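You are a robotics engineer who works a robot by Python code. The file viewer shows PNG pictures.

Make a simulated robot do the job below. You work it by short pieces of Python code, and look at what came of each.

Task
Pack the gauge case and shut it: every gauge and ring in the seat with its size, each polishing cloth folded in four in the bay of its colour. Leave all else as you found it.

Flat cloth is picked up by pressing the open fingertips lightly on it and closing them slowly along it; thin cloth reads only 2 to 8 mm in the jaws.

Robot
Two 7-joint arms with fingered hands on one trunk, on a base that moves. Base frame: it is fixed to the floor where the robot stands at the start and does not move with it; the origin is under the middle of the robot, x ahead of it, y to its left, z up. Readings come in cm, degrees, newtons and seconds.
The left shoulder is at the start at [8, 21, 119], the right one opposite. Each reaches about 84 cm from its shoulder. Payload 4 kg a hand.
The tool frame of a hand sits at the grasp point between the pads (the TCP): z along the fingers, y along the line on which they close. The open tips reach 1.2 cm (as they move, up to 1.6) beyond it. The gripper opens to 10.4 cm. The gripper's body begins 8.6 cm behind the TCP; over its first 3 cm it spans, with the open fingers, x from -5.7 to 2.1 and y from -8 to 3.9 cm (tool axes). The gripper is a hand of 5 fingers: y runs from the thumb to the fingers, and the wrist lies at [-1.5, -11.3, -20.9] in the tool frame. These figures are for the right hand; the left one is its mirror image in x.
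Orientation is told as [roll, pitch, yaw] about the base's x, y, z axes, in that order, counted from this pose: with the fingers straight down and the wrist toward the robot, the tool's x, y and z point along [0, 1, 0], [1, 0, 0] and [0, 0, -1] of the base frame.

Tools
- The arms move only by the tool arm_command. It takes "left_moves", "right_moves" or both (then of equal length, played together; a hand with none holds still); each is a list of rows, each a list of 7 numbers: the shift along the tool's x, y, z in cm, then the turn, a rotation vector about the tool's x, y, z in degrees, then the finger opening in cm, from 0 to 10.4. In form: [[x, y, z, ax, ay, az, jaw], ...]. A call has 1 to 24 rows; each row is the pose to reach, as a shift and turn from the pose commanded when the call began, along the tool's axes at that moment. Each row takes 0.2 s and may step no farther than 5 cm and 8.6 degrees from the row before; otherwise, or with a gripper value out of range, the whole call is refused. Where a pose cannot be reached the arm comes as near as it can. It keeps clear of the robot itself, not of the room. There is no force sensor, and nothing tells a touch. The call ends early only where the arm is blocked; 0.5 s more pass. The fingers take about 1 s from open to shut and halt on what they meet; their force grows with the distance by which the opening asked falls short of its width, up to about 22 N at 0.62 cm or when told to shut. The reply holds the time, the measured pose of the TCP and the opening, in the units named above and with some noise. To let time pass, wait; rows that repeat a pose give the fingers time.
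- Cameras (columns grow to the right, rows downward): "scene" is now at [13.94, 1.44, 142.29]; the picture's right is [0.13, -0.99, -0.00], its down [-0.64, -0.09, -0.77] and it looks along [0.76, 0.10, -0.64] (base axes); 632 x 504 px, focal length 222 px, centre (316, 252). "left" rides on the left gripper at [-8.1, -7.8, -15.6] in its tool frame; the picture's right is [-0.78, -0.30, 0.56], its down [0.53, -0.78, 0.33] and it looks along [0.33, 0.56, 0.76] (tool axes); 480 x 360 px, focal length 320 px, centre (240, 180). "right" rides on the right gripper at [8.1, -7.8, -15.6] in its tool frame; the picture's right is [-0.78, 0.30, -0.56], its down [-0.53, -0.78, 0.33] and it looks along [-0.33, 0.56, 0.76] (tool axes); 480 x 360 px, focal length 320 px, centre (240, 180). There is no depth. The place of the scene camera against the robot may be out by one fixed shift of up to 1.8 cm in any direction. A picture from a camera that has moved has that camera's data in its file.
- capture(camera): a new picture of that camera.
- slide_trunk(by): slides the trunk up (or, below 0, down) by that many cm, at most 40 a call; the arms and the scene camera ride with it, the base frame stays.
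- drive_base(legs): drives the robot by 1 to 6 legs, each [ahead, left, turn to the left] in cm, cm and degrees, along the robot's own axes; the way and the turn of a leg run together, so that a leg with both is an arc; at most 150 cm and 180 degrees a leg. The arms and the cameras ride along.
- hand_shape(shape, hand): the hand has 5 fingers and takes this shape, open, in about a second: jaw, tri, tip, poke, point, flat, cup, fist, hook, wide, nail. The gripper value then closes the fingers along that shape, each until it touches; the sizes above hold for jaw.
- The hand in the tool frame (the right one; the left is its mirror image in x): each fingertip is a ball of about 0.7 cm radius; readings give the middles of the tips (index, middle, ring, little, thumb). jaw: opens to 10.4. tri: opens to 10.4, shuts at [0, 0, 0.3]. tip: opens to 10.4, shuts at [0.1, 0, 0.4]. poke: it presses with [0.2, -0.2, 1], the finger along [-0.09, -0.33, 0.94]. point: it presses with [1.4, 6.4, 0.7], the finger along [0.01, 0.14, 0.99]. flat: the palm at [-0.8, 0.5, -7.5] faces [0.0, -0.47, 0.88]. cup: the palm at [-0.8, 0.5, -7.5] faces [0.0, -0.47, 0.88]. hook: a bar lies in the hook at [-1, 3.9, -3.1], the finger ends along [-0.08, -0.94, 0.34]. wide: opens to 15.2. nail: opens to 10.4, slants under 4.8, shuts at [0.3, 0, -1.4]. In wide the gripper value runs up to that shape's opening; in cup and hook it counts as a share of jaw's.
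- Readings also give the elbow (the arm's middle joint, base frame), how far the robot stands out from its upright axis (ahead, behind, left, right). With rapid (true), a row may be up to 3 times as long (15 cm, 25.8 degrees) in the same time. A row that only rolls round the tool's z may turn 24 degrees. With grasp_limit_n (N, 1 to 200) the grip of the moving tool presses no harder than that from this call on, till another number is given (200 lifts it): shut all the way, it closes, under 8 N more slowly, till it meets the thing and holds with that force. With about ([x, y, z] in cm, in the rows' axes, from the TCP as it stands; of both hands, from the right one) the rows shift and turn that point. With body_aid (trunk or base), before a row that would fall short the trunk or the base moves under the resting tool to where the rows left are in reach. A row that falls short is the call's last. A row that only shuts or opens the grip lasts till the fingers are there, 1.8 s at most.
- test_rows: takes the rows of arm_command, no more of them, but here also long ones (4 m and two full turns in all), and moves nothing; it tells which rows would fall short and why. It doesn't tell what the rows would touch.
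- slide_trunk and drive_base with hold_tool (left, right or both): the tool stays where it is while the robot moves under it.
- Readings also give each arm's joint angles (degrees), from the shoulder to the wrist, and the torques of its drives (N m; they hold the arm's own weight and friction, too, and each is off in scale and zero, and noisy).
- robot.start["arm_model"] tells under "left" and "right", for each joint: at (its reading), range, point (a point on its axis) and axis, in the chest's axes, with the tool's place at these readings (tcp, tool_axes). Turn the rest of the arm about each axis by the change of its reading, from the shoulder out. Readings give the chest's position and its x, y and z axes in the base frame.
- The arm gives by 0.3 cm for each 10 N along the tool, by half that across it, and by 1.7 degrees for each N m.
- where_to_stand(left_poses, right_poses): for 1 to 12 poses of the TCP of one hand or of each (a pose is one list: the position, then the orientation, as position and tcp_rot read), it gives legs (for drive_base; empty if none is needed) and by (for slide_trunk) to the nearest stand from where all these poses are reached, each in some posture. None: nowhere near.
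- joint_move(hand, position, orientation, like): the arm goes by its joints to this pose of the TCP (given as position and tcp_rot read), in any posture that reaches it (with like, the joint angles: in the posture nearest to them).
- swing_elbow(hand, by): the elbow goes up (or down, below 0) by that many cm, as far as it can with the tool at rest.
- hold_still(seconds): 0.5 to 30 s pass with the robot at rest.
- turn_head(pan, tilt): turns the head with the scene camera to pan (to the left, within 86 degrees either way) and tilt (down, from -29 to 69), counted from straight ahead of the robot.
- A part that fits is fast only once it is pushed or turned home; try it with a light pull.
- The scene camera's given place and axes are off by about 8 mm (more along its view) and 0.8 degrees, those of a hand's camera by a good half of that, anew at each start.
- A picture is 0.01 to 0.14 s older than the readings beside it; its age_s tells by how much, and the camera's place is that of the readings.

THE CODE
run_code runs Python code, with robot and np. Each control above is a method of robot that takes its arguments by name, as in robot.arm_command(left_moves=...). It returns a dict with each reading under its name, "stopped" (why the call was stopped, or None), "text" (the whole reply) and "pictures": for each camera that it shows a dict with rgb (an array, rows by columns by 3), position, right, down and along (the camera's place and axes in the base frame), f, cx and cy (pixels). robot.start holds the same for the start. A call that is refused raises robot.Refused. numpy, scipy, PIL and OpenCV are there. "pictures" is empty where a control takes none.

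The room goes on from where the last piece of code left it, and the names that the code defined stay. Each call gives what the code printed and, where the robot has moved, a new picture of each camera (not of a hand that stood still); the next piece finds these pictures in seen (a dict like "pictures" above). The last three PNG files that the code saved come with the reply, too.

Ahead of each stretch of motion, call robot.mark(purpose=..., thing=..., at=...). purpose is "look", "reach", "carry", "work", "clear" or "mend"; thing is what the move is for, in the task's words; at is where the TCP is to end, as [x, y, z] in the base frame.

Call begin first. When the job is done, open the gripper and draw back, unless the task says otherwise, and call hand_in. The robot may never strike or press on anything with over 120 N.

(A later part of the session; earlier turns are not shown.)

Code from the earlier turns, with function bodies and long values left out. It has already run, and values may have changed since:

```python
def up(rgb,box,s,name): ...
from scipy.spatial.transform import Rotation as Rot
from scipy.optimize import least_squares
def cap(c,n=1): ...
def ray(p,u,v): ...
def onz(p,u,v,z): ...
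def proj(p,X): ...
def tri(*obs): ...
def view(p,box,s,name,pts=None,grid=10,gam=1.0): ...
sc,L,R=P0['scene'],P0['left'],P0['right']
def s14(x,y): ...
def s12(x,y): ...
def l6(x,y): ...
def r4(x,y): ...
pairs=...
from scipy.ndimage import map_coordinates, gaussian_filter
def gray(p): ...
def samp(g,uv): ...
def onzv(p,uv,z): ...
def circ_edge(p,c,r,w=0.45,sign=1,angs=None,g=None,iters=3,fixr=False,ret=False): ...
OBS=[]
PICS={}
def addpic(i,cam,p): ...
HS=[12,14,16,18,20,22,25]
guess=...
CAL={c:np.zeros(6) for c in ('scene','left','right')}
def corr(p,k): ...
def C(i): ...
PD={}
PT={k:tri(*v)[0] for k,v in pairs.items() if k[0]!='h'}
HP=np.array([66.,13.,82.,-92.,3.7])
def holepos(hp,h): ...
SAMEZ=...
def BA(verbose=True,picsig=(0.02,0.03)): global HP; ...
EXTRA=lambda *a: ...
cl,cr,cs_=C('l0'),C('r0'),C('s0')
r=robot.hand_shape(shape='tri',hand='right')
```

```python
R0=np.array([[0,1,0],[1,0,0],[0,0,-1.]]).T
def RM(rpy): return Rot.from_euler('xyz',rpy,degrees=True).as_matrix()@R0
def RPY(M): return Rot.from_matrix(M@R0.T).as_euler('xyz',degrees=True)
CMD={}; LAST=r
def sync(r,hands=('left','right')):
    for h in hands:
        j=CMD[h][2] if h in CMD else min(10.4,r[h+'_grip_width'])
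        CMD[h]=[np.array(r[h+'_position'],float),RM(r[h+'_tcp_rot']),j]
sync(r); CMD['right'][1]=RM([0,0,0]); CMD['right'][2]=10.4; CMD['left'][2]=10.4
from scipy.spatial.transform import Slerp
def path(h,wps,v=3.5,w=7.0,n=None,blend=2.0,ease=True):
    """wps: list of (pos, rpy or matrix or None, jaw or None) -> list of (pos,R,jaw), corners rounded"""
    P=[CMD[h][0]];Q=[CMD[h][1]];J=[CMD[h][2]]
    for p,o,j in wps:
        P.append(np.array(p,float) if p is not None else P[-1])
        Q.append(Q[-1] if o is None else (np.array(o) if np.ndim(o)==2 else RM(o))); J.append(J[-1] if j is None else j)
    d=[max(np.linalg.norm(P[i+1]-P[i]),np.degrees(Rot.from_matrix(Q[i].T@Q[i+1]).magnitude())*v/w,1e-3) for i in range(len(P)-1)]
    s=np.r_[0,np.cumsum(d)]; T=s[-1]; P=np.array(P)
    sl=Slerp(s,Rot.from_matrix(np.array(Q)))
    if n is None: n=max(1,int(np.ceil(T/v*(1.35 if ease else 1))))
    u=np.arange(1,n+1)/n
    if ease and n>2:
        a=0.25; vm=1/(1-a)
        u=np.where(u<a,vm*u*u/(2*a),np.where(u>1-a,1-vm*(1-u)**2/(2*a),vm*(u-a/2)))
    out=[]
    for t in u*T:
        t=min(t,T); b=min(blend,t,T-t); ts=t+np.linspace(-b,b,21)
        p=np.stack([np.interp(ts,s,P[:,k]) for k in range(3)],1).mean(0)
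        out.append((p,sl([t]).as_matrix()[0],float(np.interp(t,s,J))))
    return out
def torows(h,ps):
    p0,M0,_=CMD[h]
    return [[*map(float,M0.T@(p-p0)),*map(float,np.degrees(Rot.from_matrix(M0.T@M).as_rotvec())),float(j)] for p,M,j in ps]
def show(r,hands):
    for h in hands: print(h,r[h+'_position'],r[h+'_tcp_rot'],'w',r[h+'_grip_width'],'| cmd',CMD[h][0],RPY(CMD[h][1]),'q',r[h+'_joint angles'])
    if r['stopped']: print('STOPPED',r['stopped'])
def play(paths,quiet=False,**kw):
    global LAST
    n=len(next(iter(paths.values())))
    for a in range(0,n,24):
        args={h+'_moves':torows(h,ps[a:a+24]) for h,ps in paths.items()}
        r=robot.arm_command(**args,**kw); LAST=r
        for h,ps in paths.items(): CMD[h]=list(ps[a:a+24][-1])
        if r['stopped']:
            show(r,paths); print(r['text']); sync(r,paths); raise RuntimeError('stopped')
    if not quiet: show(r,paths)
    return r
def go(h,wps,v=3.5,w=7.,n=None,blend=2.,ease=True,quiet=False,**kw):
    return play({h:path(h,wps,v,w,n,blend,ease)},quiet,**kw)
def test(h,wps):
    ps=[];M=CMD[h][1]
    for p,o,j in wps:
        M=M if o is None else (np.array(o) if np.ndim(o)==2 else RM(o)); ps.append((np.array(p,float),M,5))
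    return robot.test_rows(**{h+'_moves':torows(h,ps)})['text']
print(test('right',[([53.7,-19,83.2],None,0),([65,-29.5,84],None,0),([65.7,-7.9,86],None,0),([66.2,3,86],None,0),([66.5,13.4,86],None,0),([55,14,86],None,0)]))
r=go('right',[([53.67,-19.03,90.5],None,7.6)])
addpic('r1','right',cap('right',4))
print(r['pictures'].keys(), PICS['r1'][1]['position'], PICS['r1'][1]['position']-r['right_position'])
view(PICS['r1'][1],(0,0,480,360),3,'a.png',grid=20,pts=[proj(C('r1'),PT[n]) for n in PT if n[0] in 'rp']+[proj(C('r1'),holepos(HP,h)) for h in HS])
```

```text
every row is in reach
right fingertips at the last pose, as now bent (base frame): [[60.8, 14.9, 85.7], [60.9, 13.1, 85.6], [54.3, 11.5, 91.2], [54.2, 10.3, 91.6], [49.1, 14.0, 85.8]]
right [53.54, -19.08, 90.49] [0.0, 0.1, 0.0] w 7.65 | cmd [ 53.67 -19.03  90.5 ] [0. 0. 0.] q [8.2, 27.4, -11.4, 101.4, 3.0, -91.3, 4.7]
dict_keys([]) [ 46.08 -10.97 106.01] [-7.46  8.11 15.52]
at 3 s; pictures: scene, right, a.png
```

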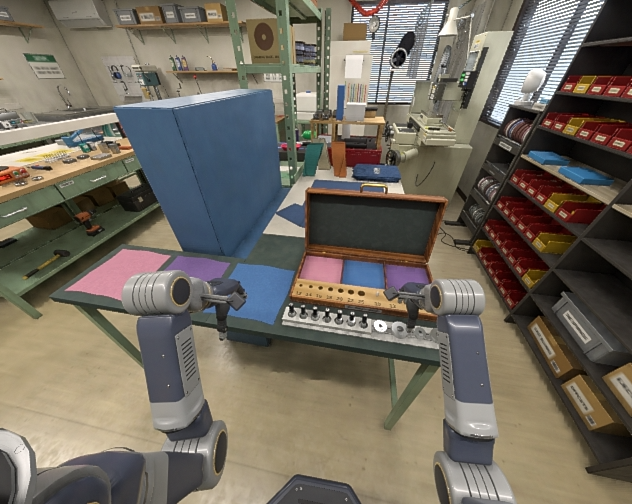

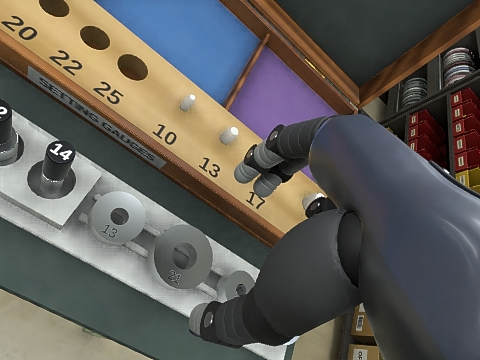

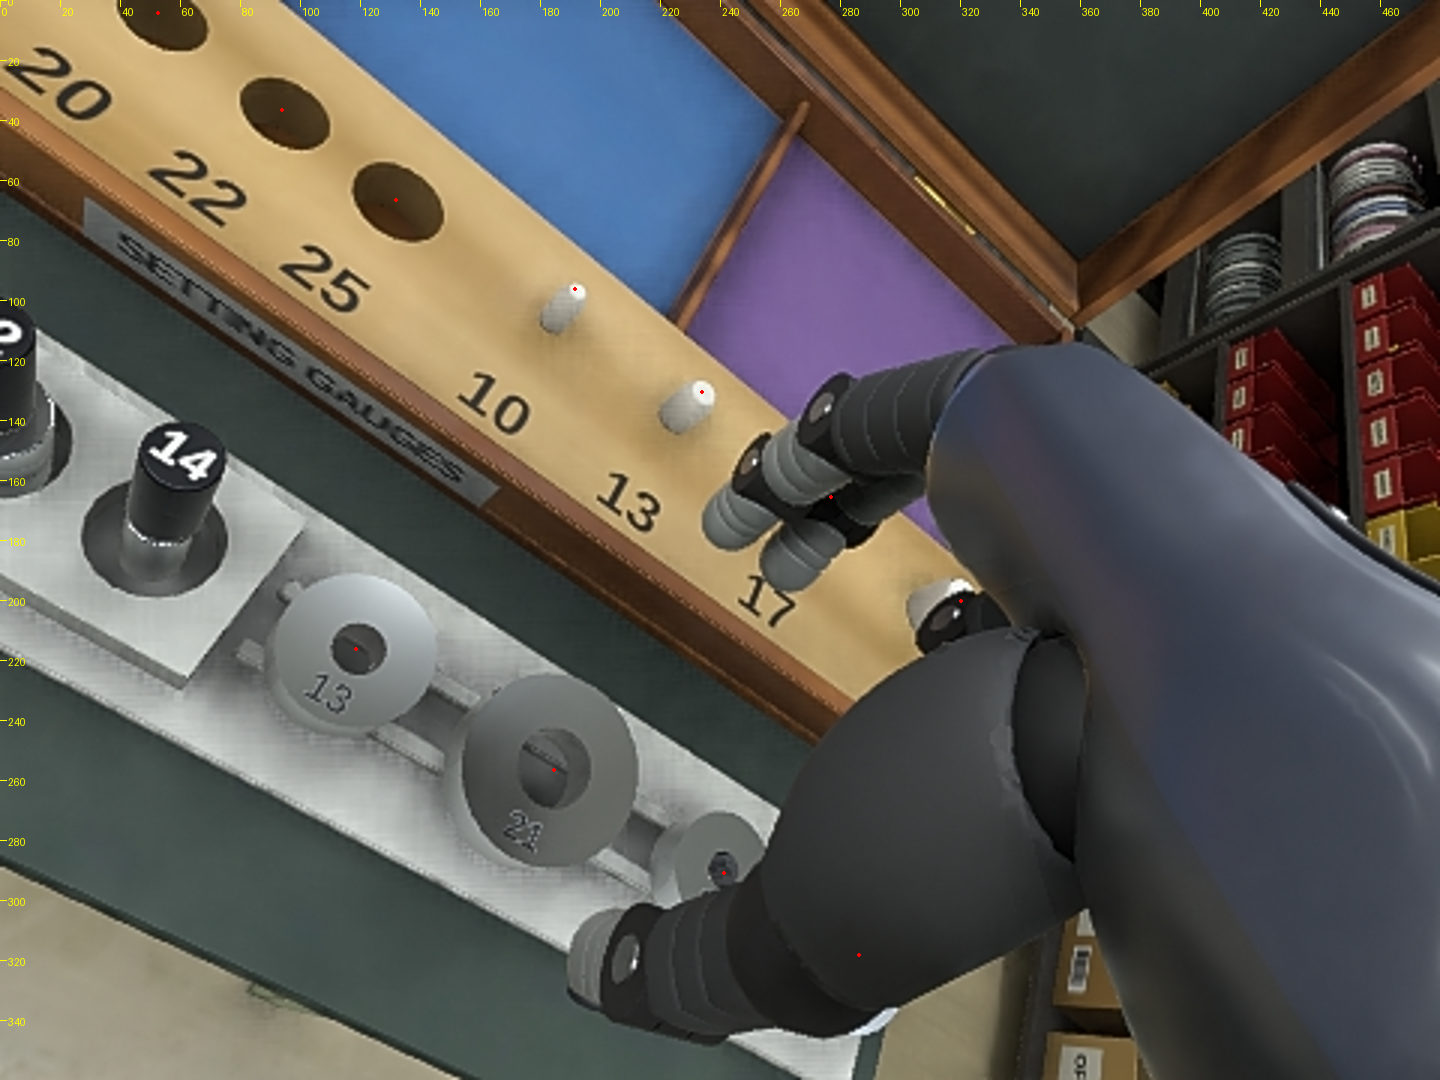

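```python
def setobs(i,n,u,v,s):
    OBS[:]=[o for o in OBS if not(o[0]==i and o[1]==n)]; OBS.append((i,n,float(u),float(v),s))
def fitobs(i,n,r,sign=1,w=.35,s=0.15,angs=None,c=None,fixr=False,iters=3):
    p=C(i)
    if c is None: c=holepos(HP,int(n[1:])) if n[0]=='h' else PT[n]
    o=circ_edge(p,c,r,w=w,sign=sign,angs=angs,fixr=fixr,iters=iters)
    if o is None: print(i,n,'none'); return
    q=proj(p,o[0]); print(i,n,o[0],'d=%.3f e=%.3f n=%d'%(2*o[1],o[2],o[3]),'shift',o[0][:2]-c[:2]); 
    if s: setobs(i,n,*q,s)
    return o
for h in (20,22,25): fitobs('r1','h%d'%h,h/20+.05,s=0.15 if h>20 else .3)
for i in('r0','r1'):
    for n,rr in (('r13',.65),('r21',1.05),('r10',.5))+((('r17',.85),) if i=='r0' else ()): fitobs(i,n,rr,w=.2,s=.3)
    for n,rr in (('p10',.25),('p13',.35))+((('p17',.5),('p21',.7)) if i=='r0' else ()): fitobs(i,n,rr,w=.2,sign=-1,s=.25)
setobs('r1','g14',183/3,456/3,.5)
setobs('r0','rackFRtop',*r4(297,670),.4);setobs('r0','rackNRtop',*r4(178,806),.4)
setobs('r1','rackFRtop',307/3,523/3,.4);setobs('r1','rackNRtop',184/3,676/3,.4)
PT['rackFRtop']=np.array([56,-11,83.]);PT['rackNRtop']=np.array([52,-11,83.])
s=BA()
view(PICS['r1'][1],(70,170,270,310),7,'a.png')
view(PICS['r1'][1],(160,80,300,210),9,'b.png')
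```

```text
r1 h20 [65.98 -0.94 83.34] d=2.059 e=0.006 n=36 shift [-0.01 -0.15]
r1 h22 [65.82 -4.46 83.34] d=2.249 e=0.006 n=60 shift [-0.02 -0.12]
r1 h25 [65.68 -7.98 83.34] d=2.543 e=0.008 n=60 shift [-0.01 -0.1 ]
r0 r13 [ 53.86 -13.35  83.29] d=1.249 e=0.006 n=60 shift [-0.02 -0.05]
r0 r21 [ 53.64 -19.01  83.24] d=2.023 e=0.005 n=60 shift [-0.   -0.02]
r0 r10 [ 53.42 -24.68  83.22] d=0.954 e=0.006 n=60 shift [ 0.01 -0.06]
r0 r17 [ 53.15 -29.7   83.34] d=1.630 e=0.008 n=60 shift [-0.01 -0.04]
r0 p10 [ 65.64 -13.18  84.86] d=0.474 e=0.009 n=60 shift [-0.03 -0.01]
r0 p13 [ 65.47 -17.95  84.86] d=0.792 e=0.013 n=60 shift [-0.   -0.01]
r0 p17 [ 65.22 -23.4   84.86] d=1.194 e=0.010 n=60 shift [ 0.03 -0.02]
r0 p21 [ 64.99 -29.54  84.86] d=1.601 e=0.010 n=60 shift [ 0.02 -0.07]
r1 r13 [ 53.92 -13.36  83.29] d=1.236 e=0.005 n=60 shift [ 0.03 -0.06]
r1 r21 [ 53.71 -18.98  83.24] d=2.014 e=0.008 n=60 shift [0.06 0.01]
r1 r10 [ 53.48 -24.61  83.22] d=0.956 e=0.009 n=60 shift [0.06 0.02]
r1 p10 [ 65.67 -13.27  84.86] d=0.495 e=0.007 n=60 shift [-0.  -0.1]
r1 p13 [ 65.47 -18.01  84.86] d=0.813 e=0.009 n=60 shift [ 0.01 -0.07]
cost 9.352377699859877 n 233
scene [ 0.65 -0.02 -0.75  0.98  0.07 -0.06] +- [0.48 0.49 0.39 0.35 0.33 0.26]
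left [-0.13  0.01  0.08  0.08  0.04  0.1 ] +- [0.28 0.27 0.35 0.29 0.3  0.27]
right [-0.01  0.07  0.09 -0.21  0.51 -0.24] +- [0.28 0.28 0.35 0.22 0.17 0.24]
HP [ 67.08  13.39  82.89 -92.27   3.6 ] +- [0.35 0.29 0.36 0.34 0.02]
blueFR [76.91 17.87 80.18] [0.75 0.33 0.63]
blueNR [51.66 19.55 80.18] [0.4  0.3  0.63]
g14 [54.4  -8.57 86.84] [0.33 0.28 0.4 ]
g16 [55.19 10.34 86.85] [0.35 0.28 0.4 ]
g20 [55.37 14.12 86.85] [0.35 0.28 0.4 ]
g25 [55.05  6.54 86.85] [0.34 0.29 0.4 ]
p10 [ 65.94 -13.53  84.75] [0.34 0.29 0.36]
p13 [ 65.76 -18.34  84.74] [0.34 0.29 0.36]
p17 [ 65.53 -23.83  84.74] [0.35 0.3  0.37]
p21 [ 65.29 -30.03  84.74] [0.36 0.31 0.37]
r10 [ 53.75 -25.21  82.71] [0.33 0.3  0.37]
r13 [ 54.24 -13.66  82.69] [0.33 0.28 0.43]
r17 [ 53.39 -30.23  83.05] [0.4  0.41 0.65]
r21 [ 54.01 -19.45  82.65] [0.32 0.29 0.39]
rackFLtop [57.87 16.67 82.04] [0.4  0.29 0.48]
rackFRtop [ 56.6  -11.08  82.04] [0.35 0.28 0.48]
rackNLtop [53.03 16.78 82.05] [0.36 0.28 0.48]
rackNR [ 50.5  -33.31  79.98] [0.38 0.42 0.62]
rackNRtop [ 52.01 -10.8   82.04] [0.32 0.28 0.48]
at 3 s; pictures: a.png, b.png
```

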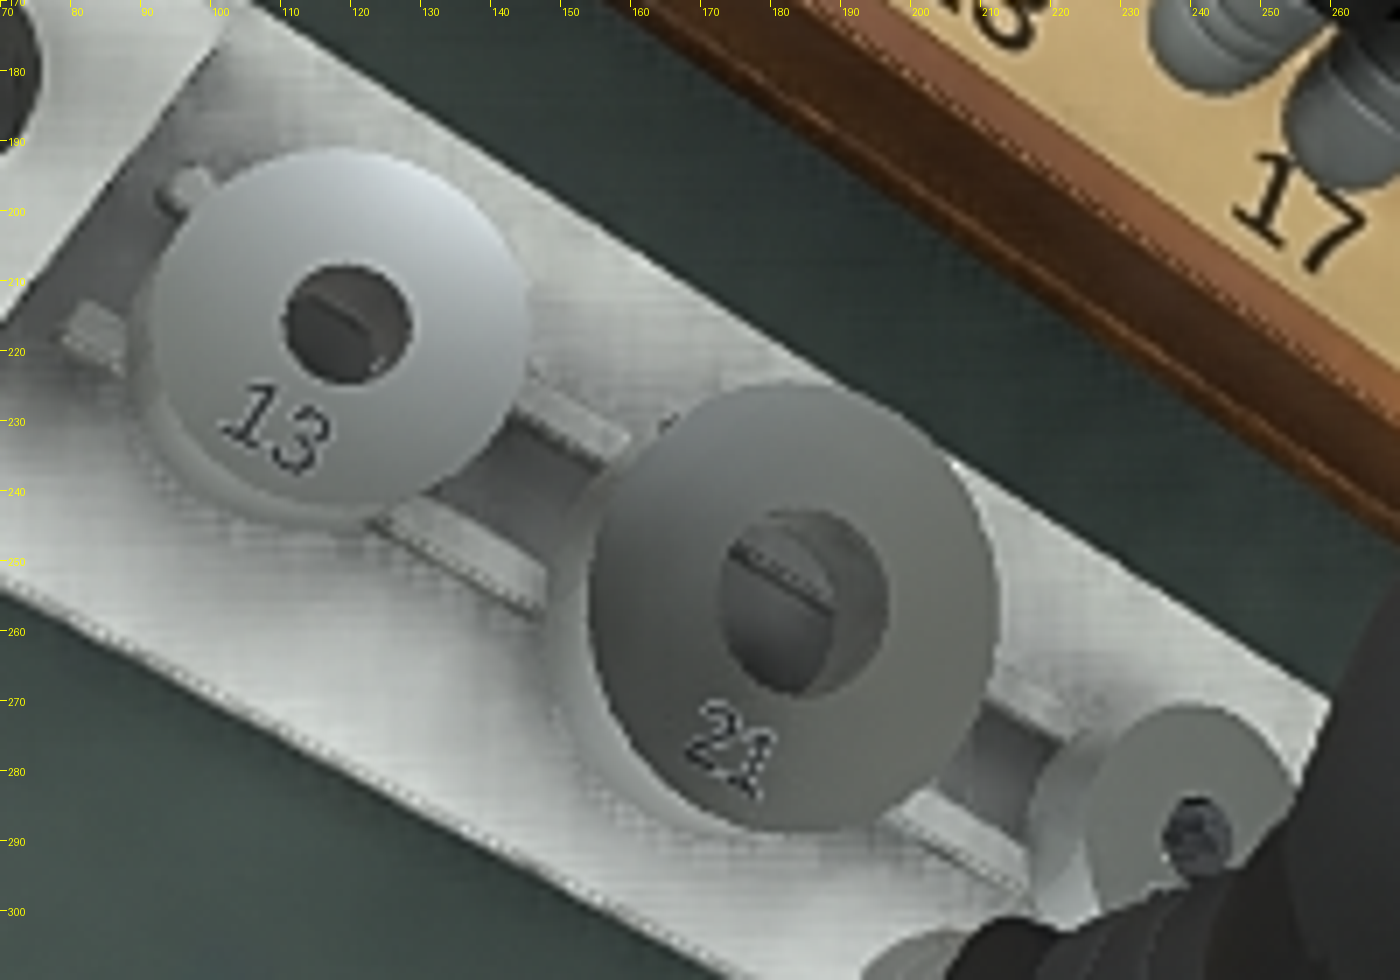

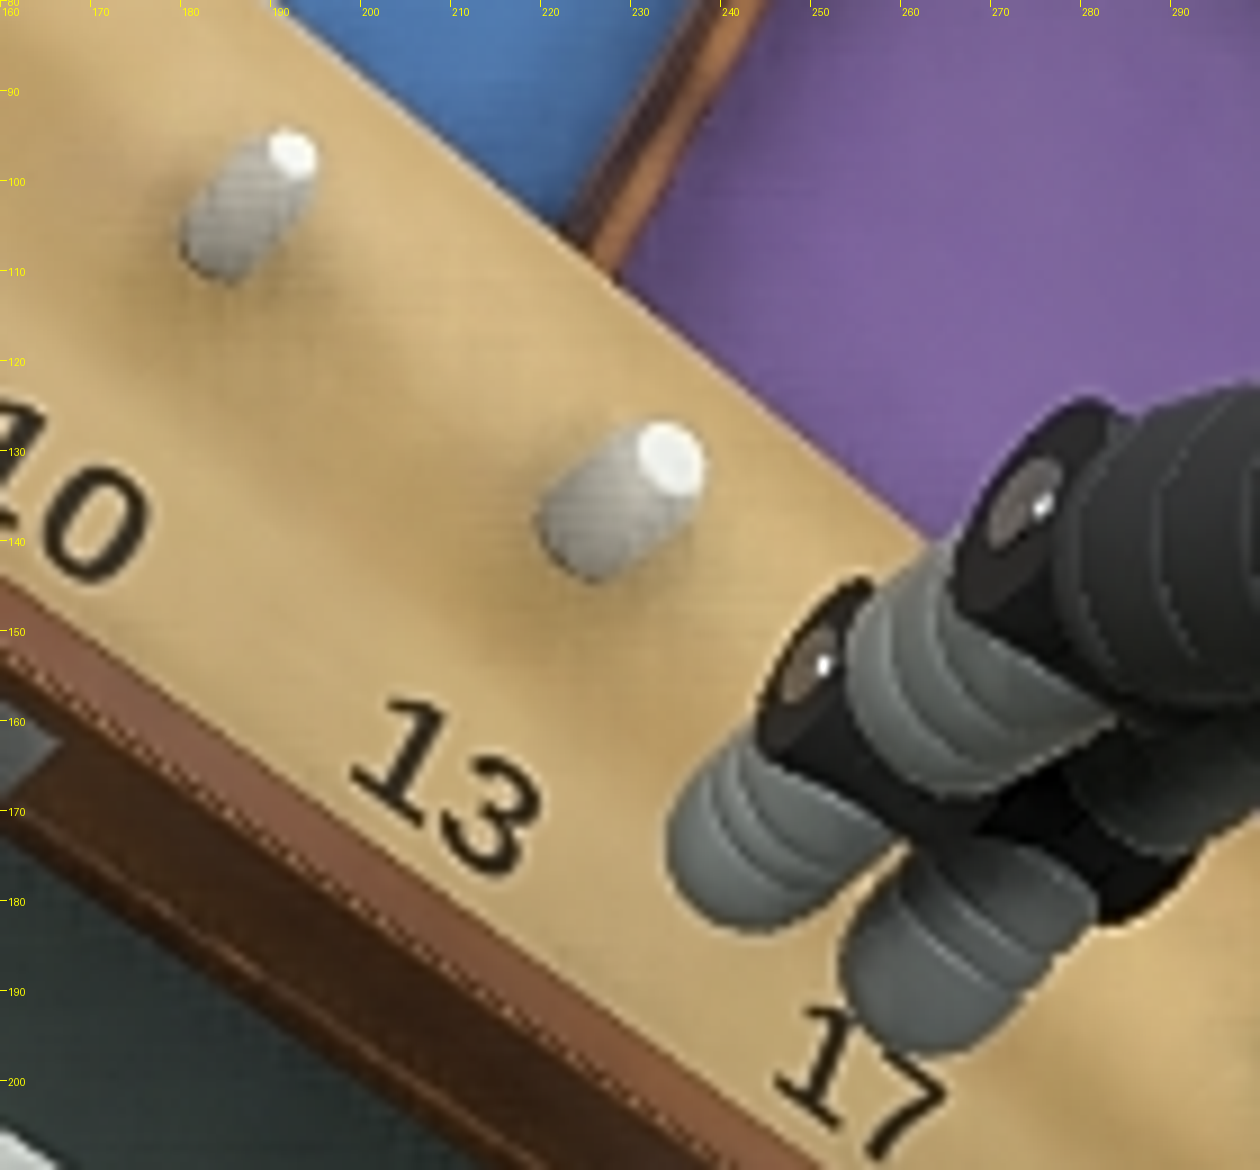

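```python
print(LAST['right_fingertips'])
# nominal mount (tool frame)
a=np.array([[0.2968,-0.7768,0.5555],[-0.7775,-0.5343,-0.3320],[0.5547,-0.3335,-0.7624]]) # base axes at rpy 0 (right)
U,_,Vt=np.linalg.svd(a);a=U@Vt
MOUNT={'right':dict(position=np.array([8.1,-7.78,-15.6]),right=R0.T@a[0],down=R0.T@a[1],along=R0.T@a[2],f=320.1,cx=240.,cy=180.)}
m=MOUNT['right'];mx=np.array([-1,1,1.])
MOUNT['left']=dict(position=m['position']*mx,right=-m['right']*mx,down=m['down']*mx,along=m['along']*mx,f=320.1,cx=240.,cy=180.)
def toolpose(p,h):
    m=MOUNT[h];Mc=np.stack([p['right'],p['down'],p['along']],1);Mm=np.stack([m['right'],m['down'],m['along']],1)
    M=Mc@Mm.T;U,_,Vt=np.linalg.svd(M);M=U@Vt
    return p['position']-M@m['position'],M
for i in('r0','r1','l0'):
    t,M=toolpose(PICS[i][1],PICS[i][0]);print(i,t,RPY(M))
def CT(h): return corr(MOUNT[h],CAL[h])
def ballpts(c,X,r=.7):
    d=np.array(X)-c['position'];d/=np.linalg.norm(d);e1=np.cross(d,[0,0,1]);e1/=np.linalg.norm(e1);e2=np.cross(d,e1)
    return [proj(c,np.array(X)+r*(np.cos(t)*e1+np.sin(t)*e2)) for t in np.linspace(0,2*np.pi,30)]+[proj(c,X)]
ft=np.array(LAST['right_fingertips']);FT={'r1':ft}
pts=sum([ballpts(CT('right'),ft[k]) for k in(0,1,4)],[])
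view(PICS['r1'][1],(215,140,305,210),12,'a.png',pts=pts)
view(PICS['r1'][1],(170,280,260,350),12,'b.png',pts=pts,gam=.7)
print([proj(CT('right'),ft[k]) for k in(0,1,4)])
```

```text
[[0.79, 4.54, 0.4], [-0.94, 4.55, 0.36], [-2.52, -0.73, -5.47], [-3.7, -0.81, -6.19], [-0.03, -4.58, 0.29]]
r0 [ 49.8  -21.76 101.52] [0.03 0.04 0.04]
r1 [ 53.85 -19.09  90.41] [-0.07  0.04 -0.02]
l0 [43.71 25.51 96.1 ] [ 0.04 -0.04  0.04]
[array([244.02, 172.32]), array([263.75, 185.75]), array([206.53, 315.38])]
at 3 s; pictures: a.png, b.png
```

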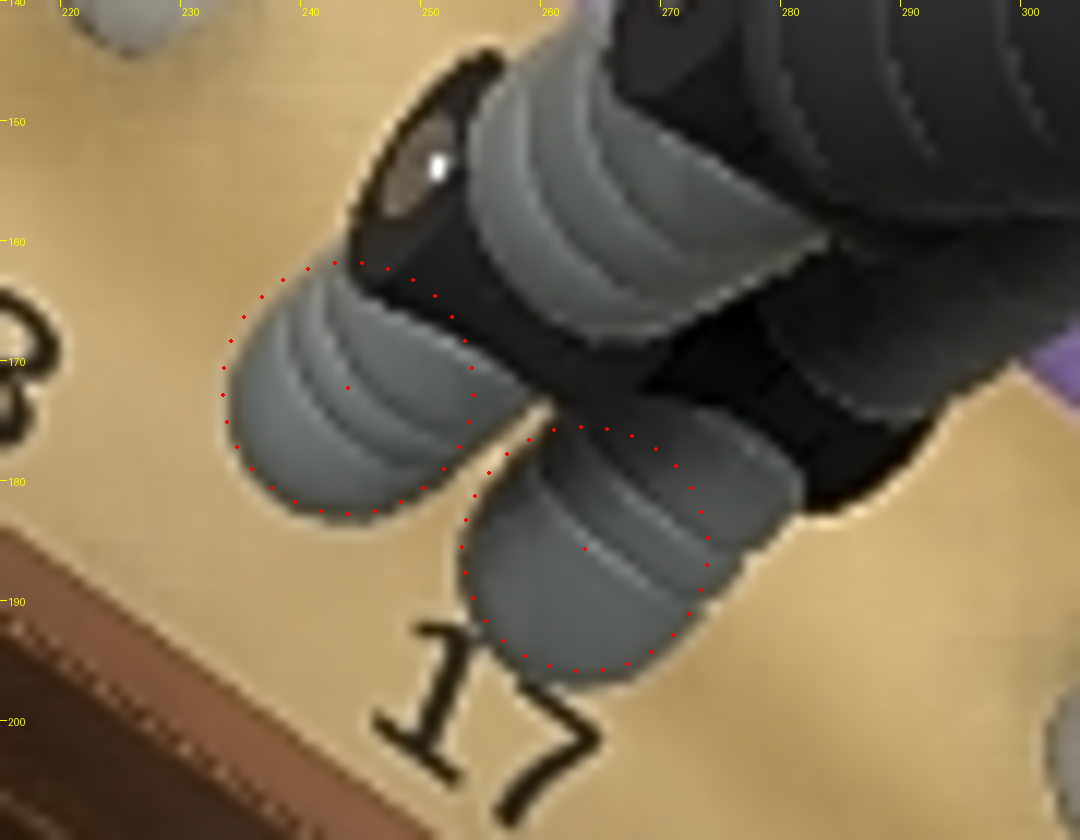

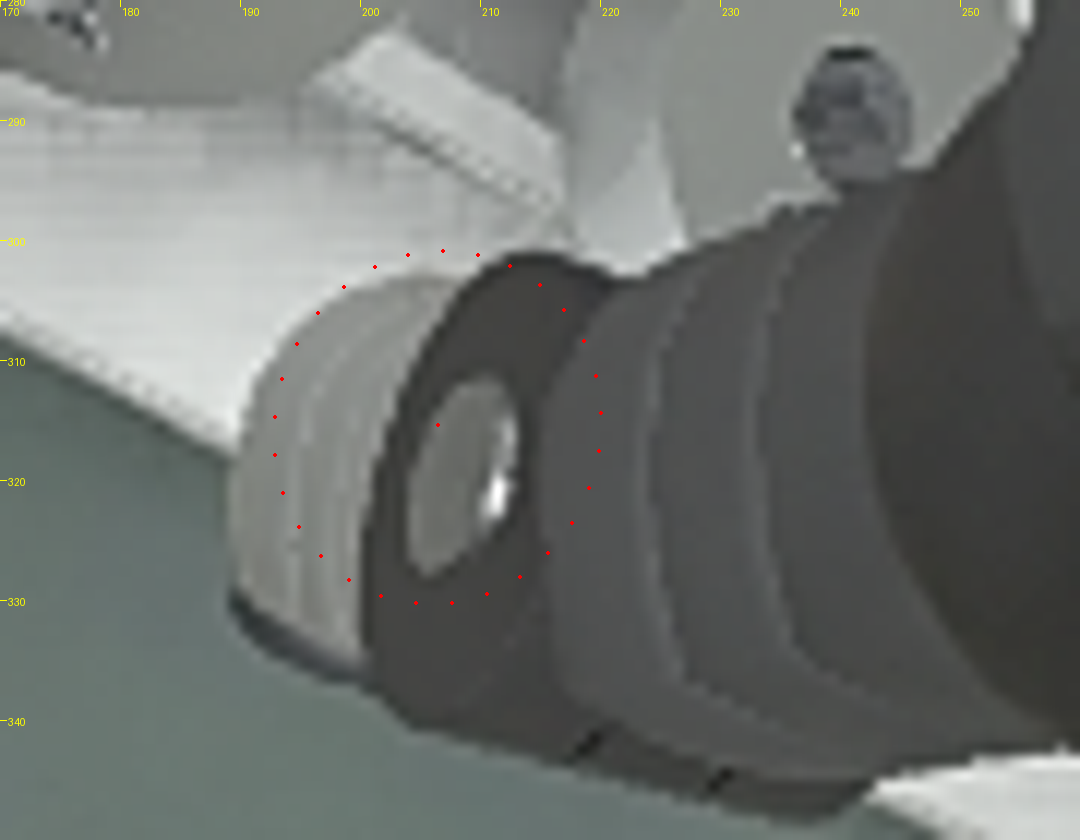

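```python
TOBS=[('right',ft[0],243.4,173.6,.7),('right',ft[1],263.3,187.0,.7),('right',ft[4],204.8,319.,1.5)]
def EXTRA(cal,hp,pt,cs):
    r=[]
    for h,X,u,v,s in TOBS: r+=list((proj(corr(MOUNT[h],cal[h]),X)-(u,v))/s)
    return r
SAMEZ.append(['r10','r13','r17','r21'])
s=BA()
def circ(c,r,n=48): return np.array(c)+r*np.stack([np.cos(np.linspace(0,2*np.pi,n)),np.sin(np.linspace(0,2*np.pi,n)),np.zeros(n)],1)
for i in('r0','r1'):
    for n,rr in (('r13',.65),('r21',1.05),('r10',.5)): fitobs(i,n,rr,w=.2,s=0)
    for n,rr in (('r13',2.1),('r21',2.5),('r10',1.6),('r17',2.1)): fitobs(i,n,rr,w=.25,s=0,sign=0,angs=np.arange(-110,50,5))
    for h in (22,25): fitobs(i,'h%d'%h,h/20+.05,s=0)
pts=[]
for n,rr in (('r13',2.1),('r21',2.5),('r10',1.6)):
    pts+=list(proj(C('r1'),circ(PT[n],rr)))+list(proj(C('r1'),circ(PT[n]-[0,0,1.4],rr)))
view(PICS['r1'][1],(70,170,270,310),7,'a.png',pts=pts)
```

```text
cost 9.839596896457547 n 243
scene [ 0.69 -0.01 -0.62  1.02  0.07 -0.09] +- [0.44 0.46 0.27 0.34 0.32 0.24]
left [-0.12 -0.07  0.21  0.1   0.04  0.08] +- [0.23 0.21 0.25 0.28 0.28 0.26]
right [ 0.04 -0.    0.28 -0.18  0.5  -0.27] +- [0.07 0.08 0.16 0.2  0.16 0.22]
HP [ 67.26  13.36  82.78 -92.23   3.6 ] +- [0.22 0.15 0.2  0.3  0.02]
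blueFR [77.12 17.85 80.06] [0.69 0.2  0.54]
blueNR [51.83 19.53 80.06] [0.31 0.18 0.55]
g14 [54.59 -8.62 86.73] [0.14 0.08 0.27]
g16 [55.36 10.31 86.73] [0.23 0.14 0.27]
g20 [55.54 14.1  86.73] [0.24 0.15 0.28]
g25 [55.22  6.5  86.73] [0.22 0.15 0.27]
p10 [ 66.13 -13.58  84.65] [0.16 0.08 0.2 ]
p13 [ 65.96 -18.38  84.64] [0.16 0.09 0.2 ]
p17 [ 65.73 -23.88  84.64] [0.17 0.11 0.21]
p21 [ 65.5  -30.09  84.64] [0.17 0.13 0.21]
r10 [ 53.95 -25.28  82.6 ] [0.11 0.11 0.19]
r13 [ 54.43 -13.72  82.6 ] [0.11 0.08 0.2 ]
r17 [ 53.71 -30.45  82.6 ] [0.13 0.13 0.2 ]
r21 [ 54.19 -19.5   82.59] [0.11 0.09 0.19]
rackFLtop [58.03 16.65 81.94] [0.3  0.16 0.37]
rackFRtop [ 56.79 -11.13  81.94] [0.18 0.08 0.37]
rackNLtop [53.19 16.75 81.94] [0.26 0.16 0.37]
rackNR [ 50.72 -33.41  79.8 ] [0.2  0.29 0.53]
rackNRtop [ 52.19 -10.86  81.93] [0.14 0.09 0.37]
r0 r13 [ 54.43 -13.73  82.6 ] d=1.273 e=0.006 n=60 shift [ 0.   -0.01]
r0 r21 [ 54.19 -19.5   82.59] d=2.063 e=0.005 n=60 shift [ 0.   -0.01]
r0 r10 [ 53.95 -25.28  82.6 ] d=0.974 e=0.005 n=60 shift [ 0. -0.]
r0 r13 [ 54.42 -13.73  82.6 ] d=3.795 e=0.008 n=32 shift [-0.01 -0.01]
r0 r21 [ 54.22 -19.52  82.59] d=4.952 e=0.009 n=31 shift [ 0.03 -0.03]
r0 r10 [ 53.95 -25.29  82.6 ] d=3.175 e=0.012 n=32 shift [-0.   -0.01]
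r0 r17 [ 53.72 -30.47  82.6 ] d=4.352 e=0.016 n=32 shift [ 0.01 -0.02]
r0 h22 [66.56 -4.61 82.78] d=2.286 e=0.010 n=60 shift [-0.    0.01]
r0 h25 [66.41 -8.21 82.78] d=2.586 e=0.008 n=60 shift [-0.    0.01]
r1 r13 [ 54.42 -13.72  82.6 ] d=1.272 e=0.006 n=60 shift [-0.  0.]
r1 r21 [ 54.19 -19.49  82.59] d=2.073 e=0.008 n=60 shift [-0.    0.01]
r1 r10 [ 53.95 -25.28  82.6 ] d=0.985 e=0.009 n=60 shift [-0. -0.]
r1 r13 [ 54.44 -13.72  82.6 ] d=3.764 e=0.008 n=32 shift [ 0.01 -0.  ]
r1 r21 [ 54.21 -19.5   82.59] d=4.950 e=0.010 n=32 shift [ 0.02 -0.01]
r1 r10 [ 54.03 -25.26  82.6 ] d=3.008 e=0.016 n=32 shift [0.08 0.02]
r1 r17 [ 53.37 -30.53  82.6 ] d=4.586 e=0.075 n=32 shift [-0.35 -0.08]
r1 h22 [66.56 -4.62 82.78] d=2.301 e=0.007 n=60 shift [-0. -0.]
r1 h25 [66.42 -8.22 82.78] d=2.605 e=0.008 n=60 shift [ 0.01 -0.  ]
at 3 s; pictures: a.png
```

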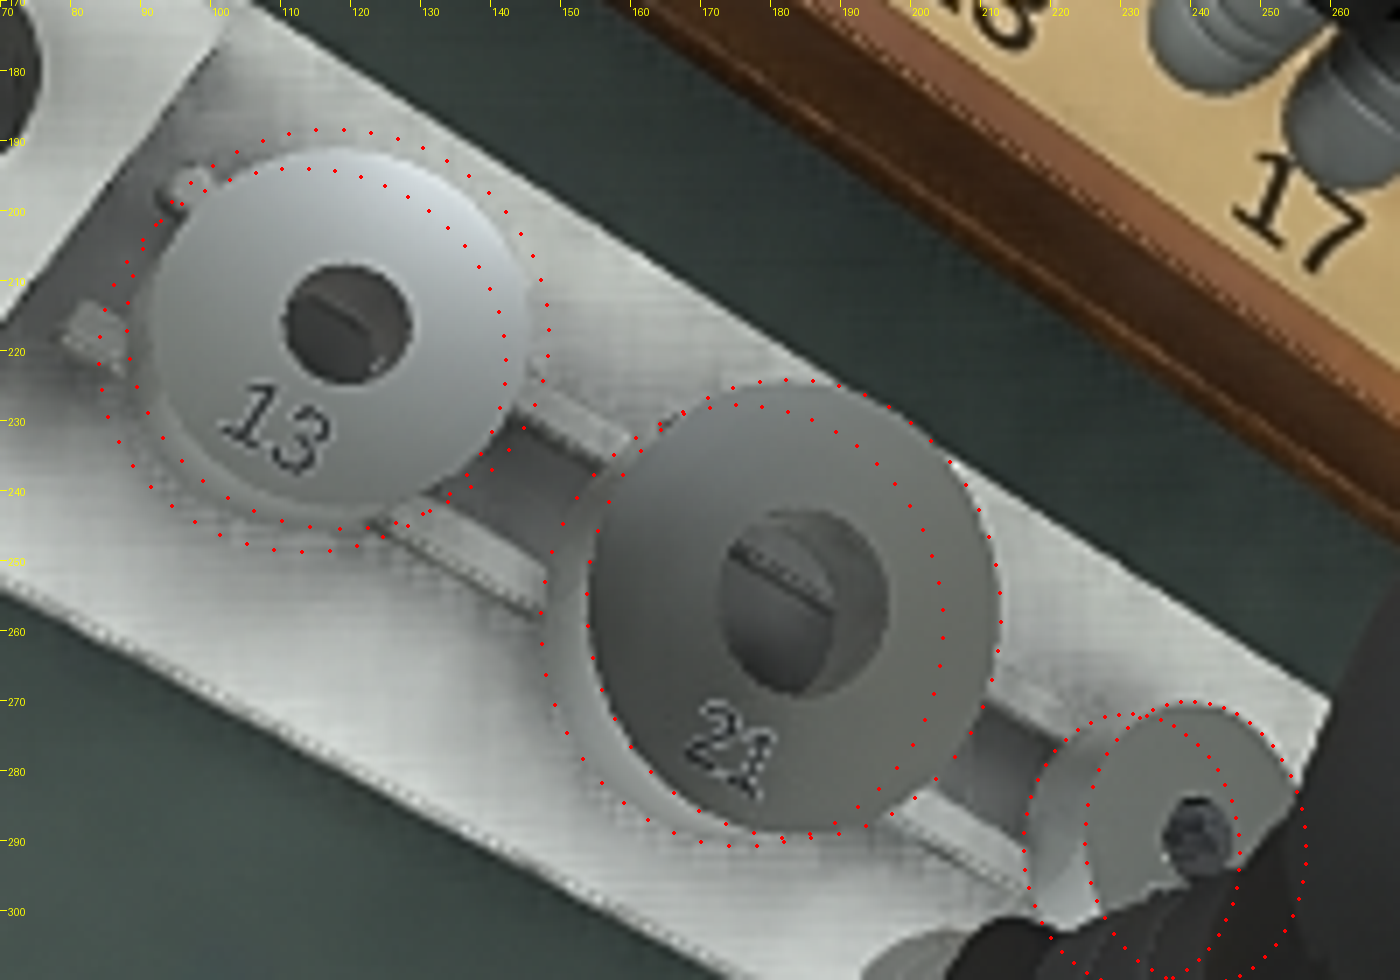

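```python
def resync(h,p=None):
    if p is None: p=cap(h)
    t,M=toolpose(p,h); print('resync',h,t-CMD[h][0],RPY(M)-RPY(CMD[h][1])); CMD[h][0]=t; return t,M
resync('right',PICS['r1'][1])
def grip(h,j,n=1,**kw):
    p,M,_=CMD[h]; return play({h:[(p,M,j)]*n},**kw)
g=PT['r21']+[-0.1,0.05,-0.3]
robot.mark(purpose='reach',thing='ring 21',at=list(g))
r=go('right',[([g[0],g[1],86],None,6.8),(g,None,6.5)],v=2.5)
addpic('r2','right',cap('right',3)); t,M=toolpose(PICS['r2'][1],'right'); print(t,RPY(M),r['right_fingertips'])
o=fitobs('r2','r21',1.05,w=.25,s=0)
view(PICS['r2'][1],(140,120,340,340),5,'a.png')
if o is not None and np.linalg.norm(o[0][:2]-t[:2]-[.1,-.05])<0.25:
    r=grip('right',0,grasp_limit_n=12); print(r['right_fingertips'])
    addpic('r3','right',cap('right',3)); view(PICS['r3'][1],(140,120,340,340),5,'b.png'); fitobs('r3','r21',1.05,w=.25,s=0)
```

```text
resync right [ 0.18 -0.06 -0.09] [-0.07  0.04 -0.02]
right [53.95, -19.5, 82.26] [0.0, 0.2, 0.0] w 6.38 | cmd [ 54.09 -19.45  82.29] [0. 0. 0.] q [9.1, 18.6, -11.3, 94.7, 1.9, -75.9, 3.0]
[ 53.9  -19.5   82.33] [-0.02  0.04 -0.04] [[0.83, 3.85, 0.45], [-0.92, 3.94, 0.41], [-2.55, -0.66, -5.57], [-3.55, -0.86, -6.25], [-0.01, -4.02, 0.35]]
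r2 r21 [ 54.09 -19.5   82.59] d=2.101 e=0.060 n=56 shift [-0.1  -0.01]
right [53.98, -19.49, 82.28] [0.0, 0.1, 0.0] w 4.21 | cmd [ 54.09 -19.45  82.29] [0. 0. 0.] q [9.1, 18.5, -11.3, 94.7, 1.9, -75.9, 3.0]
[[0.89, 2.76, 0.39], [-0.93, 2.71, 0.41], [-2.48, -0.67, -6.12], [-3.59, -0.71, -6.7], [0.02, -3.08, 0.36]]
r3 r21 [ 53.92 -19.45  82.59] d=2.100 e=0.094 n=59 shift [-0.26  0.04]
at 6 s; pictures: scene, right, a.png, b.png
```

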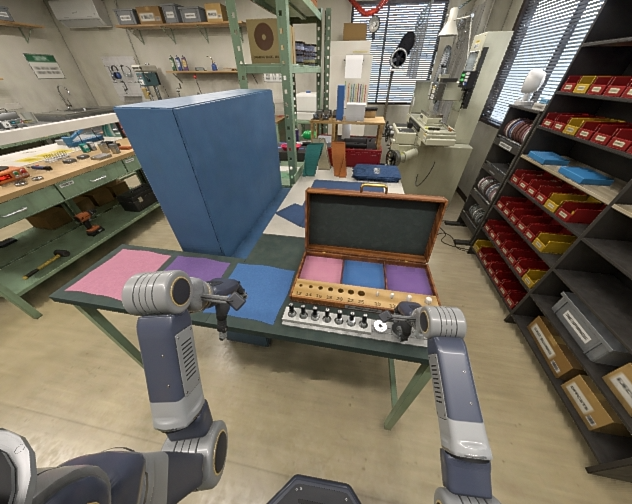

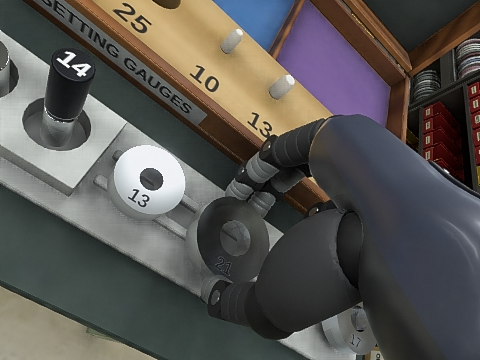

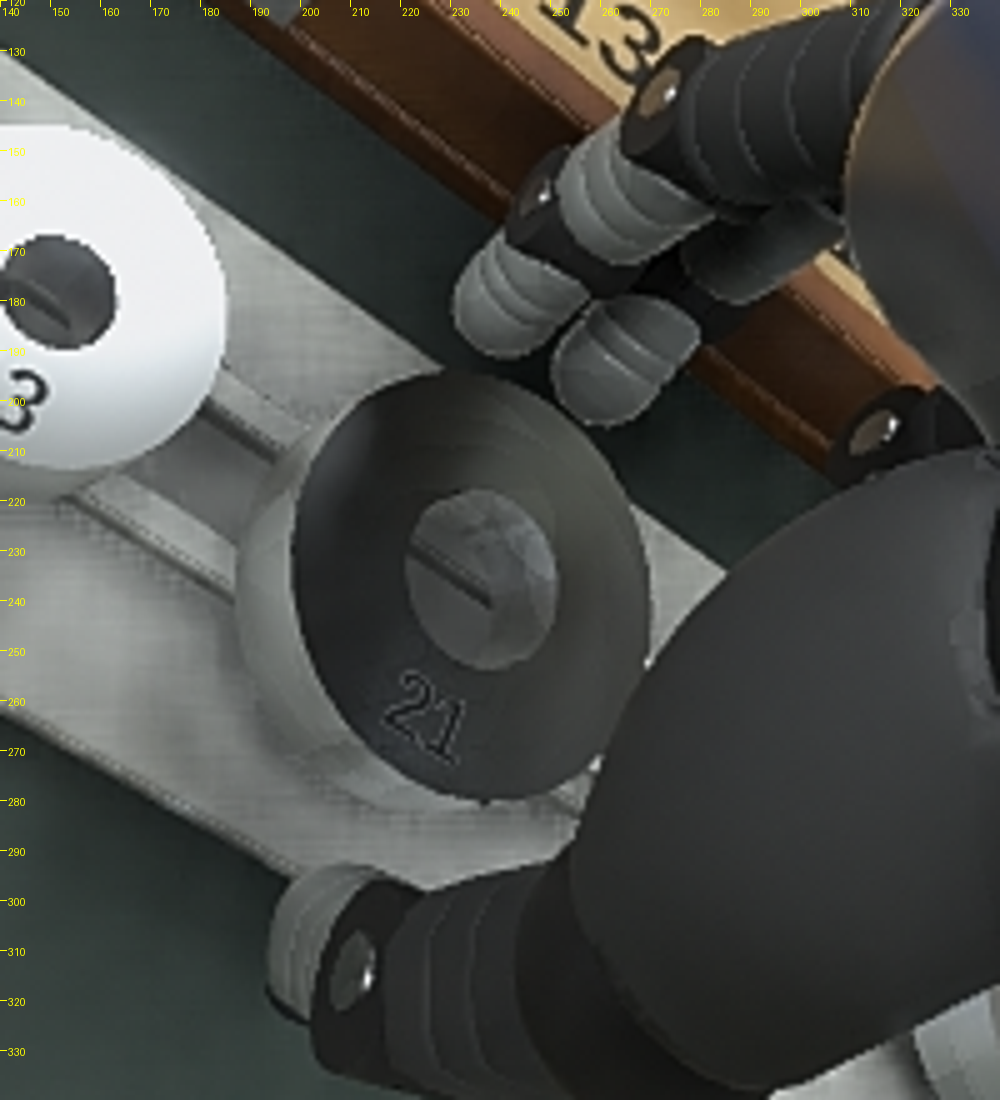

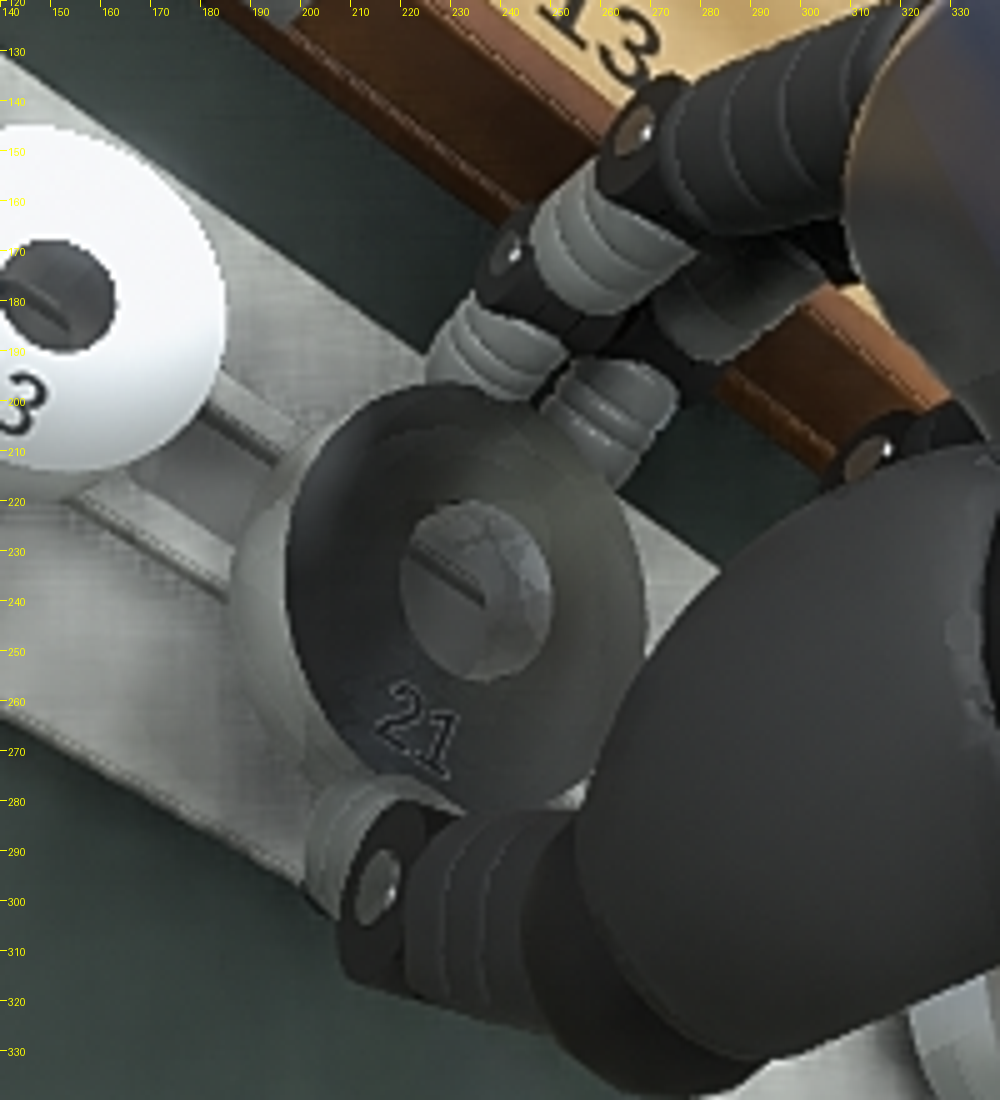

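```python
for i in('r2','r3'):
    print(toolpose(PICS[i][1],'right')[0])
    fitobs(i,'r13',.65,w=.3,s=.2)
    for n,rr in (('p10',.25),('p13',.4)): fitobs(i,n,rr,w=.25,sign=-1,s=.25)
    fitobs(i,'r21',1.05,w=.3,s=0,sign=0)
    fitobs(i,'r21',2.5,w=.35,s=0,sign=0,angs=np.r_[-100:-30:4,20:130:4])
view(PICS['r3'][1],(0,0,320,240),4,'a.png',pts=[proj(C('r3'),PT[n]) for n in PT]+list(proj(C('r3'),circ(holepos(HP,25),1.3))))
```

```text
[ 53.9  -19.5   82.33]
r2 r13 [ 54.22 -13.63  82.6 ] d=1.258 e=0.005 n=60 shift [-0.21  0.09]
r2 p10 [ 66.02 -13.52  84.65] d=0.538 e=0.014 n=60 shift [-0.11  0.06]
r2 p13 [ 65.87 -18.33  84.64] d=0.866 e=0.014 n=60 shift [-0.08  0.06]
r2 r21 [ 53.98 -19.41  82.59] d=2.094 e=0.006 n=60 shift [-0.2   0.09]
r2 r21 [ 53.98 -19.42  82.59] d=4.989 e=0.012 n=46 shift [-0.21  0.08]
[ 53.92 -19.49  82.35]
r3 r13 [ 54.21 -13.64  82.6 ] d=1.251 e=0.006 n=60 shift [-0.21  0.08]
r3 p10 [ 66.02 -13.52  84.65] d=0.536 e=0.015 n=60 shift [-0.1   0.06]
r3 p13 [ 65.86 -18.36  84.64] d=0.851 e=0.018 n=60 shift [-0.09  0.03]
r3 r21 [ 53.85 -19.39  82.59] d=2.088 e=0.007 n=60 shift [-0.34  0.1 ]
r3 r21 [ 53.84 -19.41  82.59] d=4.992 e=0.006 n=46 shift [-0.35  0.09]
at 6 s; pictures: a.png
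```

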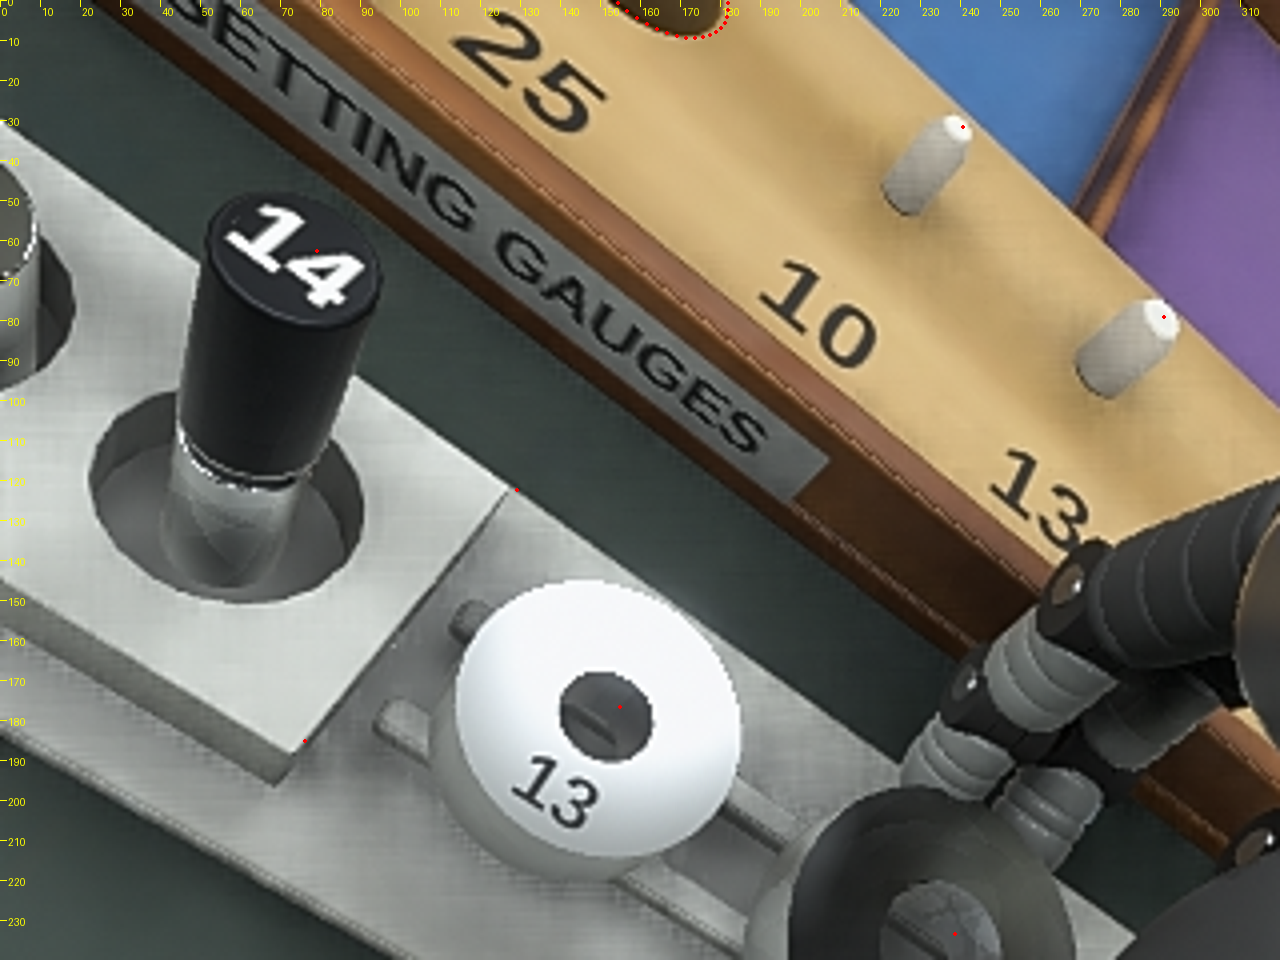

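```python
OFF0=np.array([0.18,-0.06,-0.09])
CP={'r0':np.array([49.62,-21.75,101.73])+OFF0,'r1':np.array([53.67,-19.03,90.5])+OFF0,'r2':g.copy(),'r3':g.copy()}
RD={'r0':np.array([49.62,-21.745,101.71]),'r1':np.array([53.54,-19.08,90.49]),'r2':np.array([53.95,-19.5,82.26]),'r3':np.array([53.98,-19.49,82.28])}
fitobs('r2','r21',1.05,w=.3,s=.2,sign=0)
for i in('r2','r3'):
    setobs(i,'rackFRtop',508/4,491/4,.6); setobs(i,'rackNRtop',293/4,753/4,.6); setobs(i,'g14',293/4,260/4,.8)
def uncorr_pose(i):
    cam,p=PICS[i]; return toolpose(corr(p,PD[i]),cam)
def report():
    for i in CP:
        t,M=uncorr_pose(i); print(i,'true',t,RPY(M),'-cmd',t-CP[i],'-read',t-RD[i],'-cam',t-toolpose(PICS[i][1],PICS[i][0])[0])
s=BA(picsig=(0.12,0.04)); report()
```

```text
r2 r21 [ 53.98 -19.41  82.59] d=2.094 e=0.006 n=60 shift [-0.2   0.09]
cost 13.553606260492456 n 281
scene [ 0.82 -0.04 -0.62  0.93 -0.05  0.02] +- [0.47 0.48 0.39 0.35 0.33 0.24]
left [-0.1   0.01  0.14  0.11  0.06  0.11] +- [0.25 0.23 0.26 0.28 0.29 0.26]
right [ 0.21 -0.06  0.27 -0.33  0.02 -0.3 ] +- [0.09 0.11 0.16 0.27 0.22 0.23]
HP [ 67.03  13.38  82.91 -92.34   3.59] +- [0.26 0.2  0.25 0.31 0.03]
blueFR [76.78 17.84 80.25] [0.71 0.26 0.56]
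blueNR [51.64 19.53 80.25] [0.31 0.24 0.56]
g14 [54.47 -8.54 86.72] [0.15 0.1  0.22]
g16 [55.26 10.31 86.73] [0.21 0.18 0.23]
g20 [55.45 14.1  86.73] [0.22 0.2  0.23]
g25 [55.13  6.5  86.73] [0.21 0.18 0.23]
p10 [ 65.83 -13.49  84.8 ] [0.19 0.1  0.21]
p13 [ 65.65 -18.25  84.79] [0.19 0.11 0.21]
p17 [ 65.42 -23.71  84.79] [0.19 0.14 0.22]
p21 [ 65.17 -29.85  84.79] [0.2  0.18 0.22]
r10 [ 53.78 -25.16  82.67] [0.14 0.15 0.23]
r13 [ 54.26 -13.64  82.66] [0.14 0.1  0.23]
r17 [ 53.55 -30.31  82.66] [0.15 0.18 0.24]
r21 [ 54.02 -19.41  82.66] [0.13 0.12 0.23]
rackFLtop [57.69 16.66 82.27] [0.25 0.22 0.28]
rackFRtop [ 56.51 -11.06  82.29] [0.17 0.09 0.28]
rackNLtop [52.9  16.77 82.28] [0.22 0.22 0.28]
rackNR [ 50.56 -33.27  79.83] [0.21 0.32 0.55]
rackNRtop [ 51.95 -10.83  82.27] [0.14 0.1  0.28]
r0 true [ 49.8  -21.81 101.49] [0.03 0.04 0.03] -cmd [-0.    0.   -0.15] -read [ 0.18 -0.06 -0.22] -cam [-0.   -0.04 -0.03]
r1 true [ 53.74 -19.05  90.43] [-0.07  0.04  0.  ] -cmd [-0.11  0.04  0.02] -read [ 0.2   0.03 -0.06] -cam [-0.11  0.04  0.01]
r2 true [ 53.95 -19.5   82.34] [-0.02  0.05 -0.05] -cmd [-0.14 -0.06  0.05] -read [-0.   -0.    0.08] -cam [ 0.05 -0.    0.01]
r3 true [ 53.98 -19.49  82.35] [ 0.01 -0.03 -0.03] -cmd [-0.11 -0.04  0.06] -read [-0.    0.    0.07] -cam [0.05 0.   0.  ]
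at 6 s; pictures: none, as the robot has not moved
```

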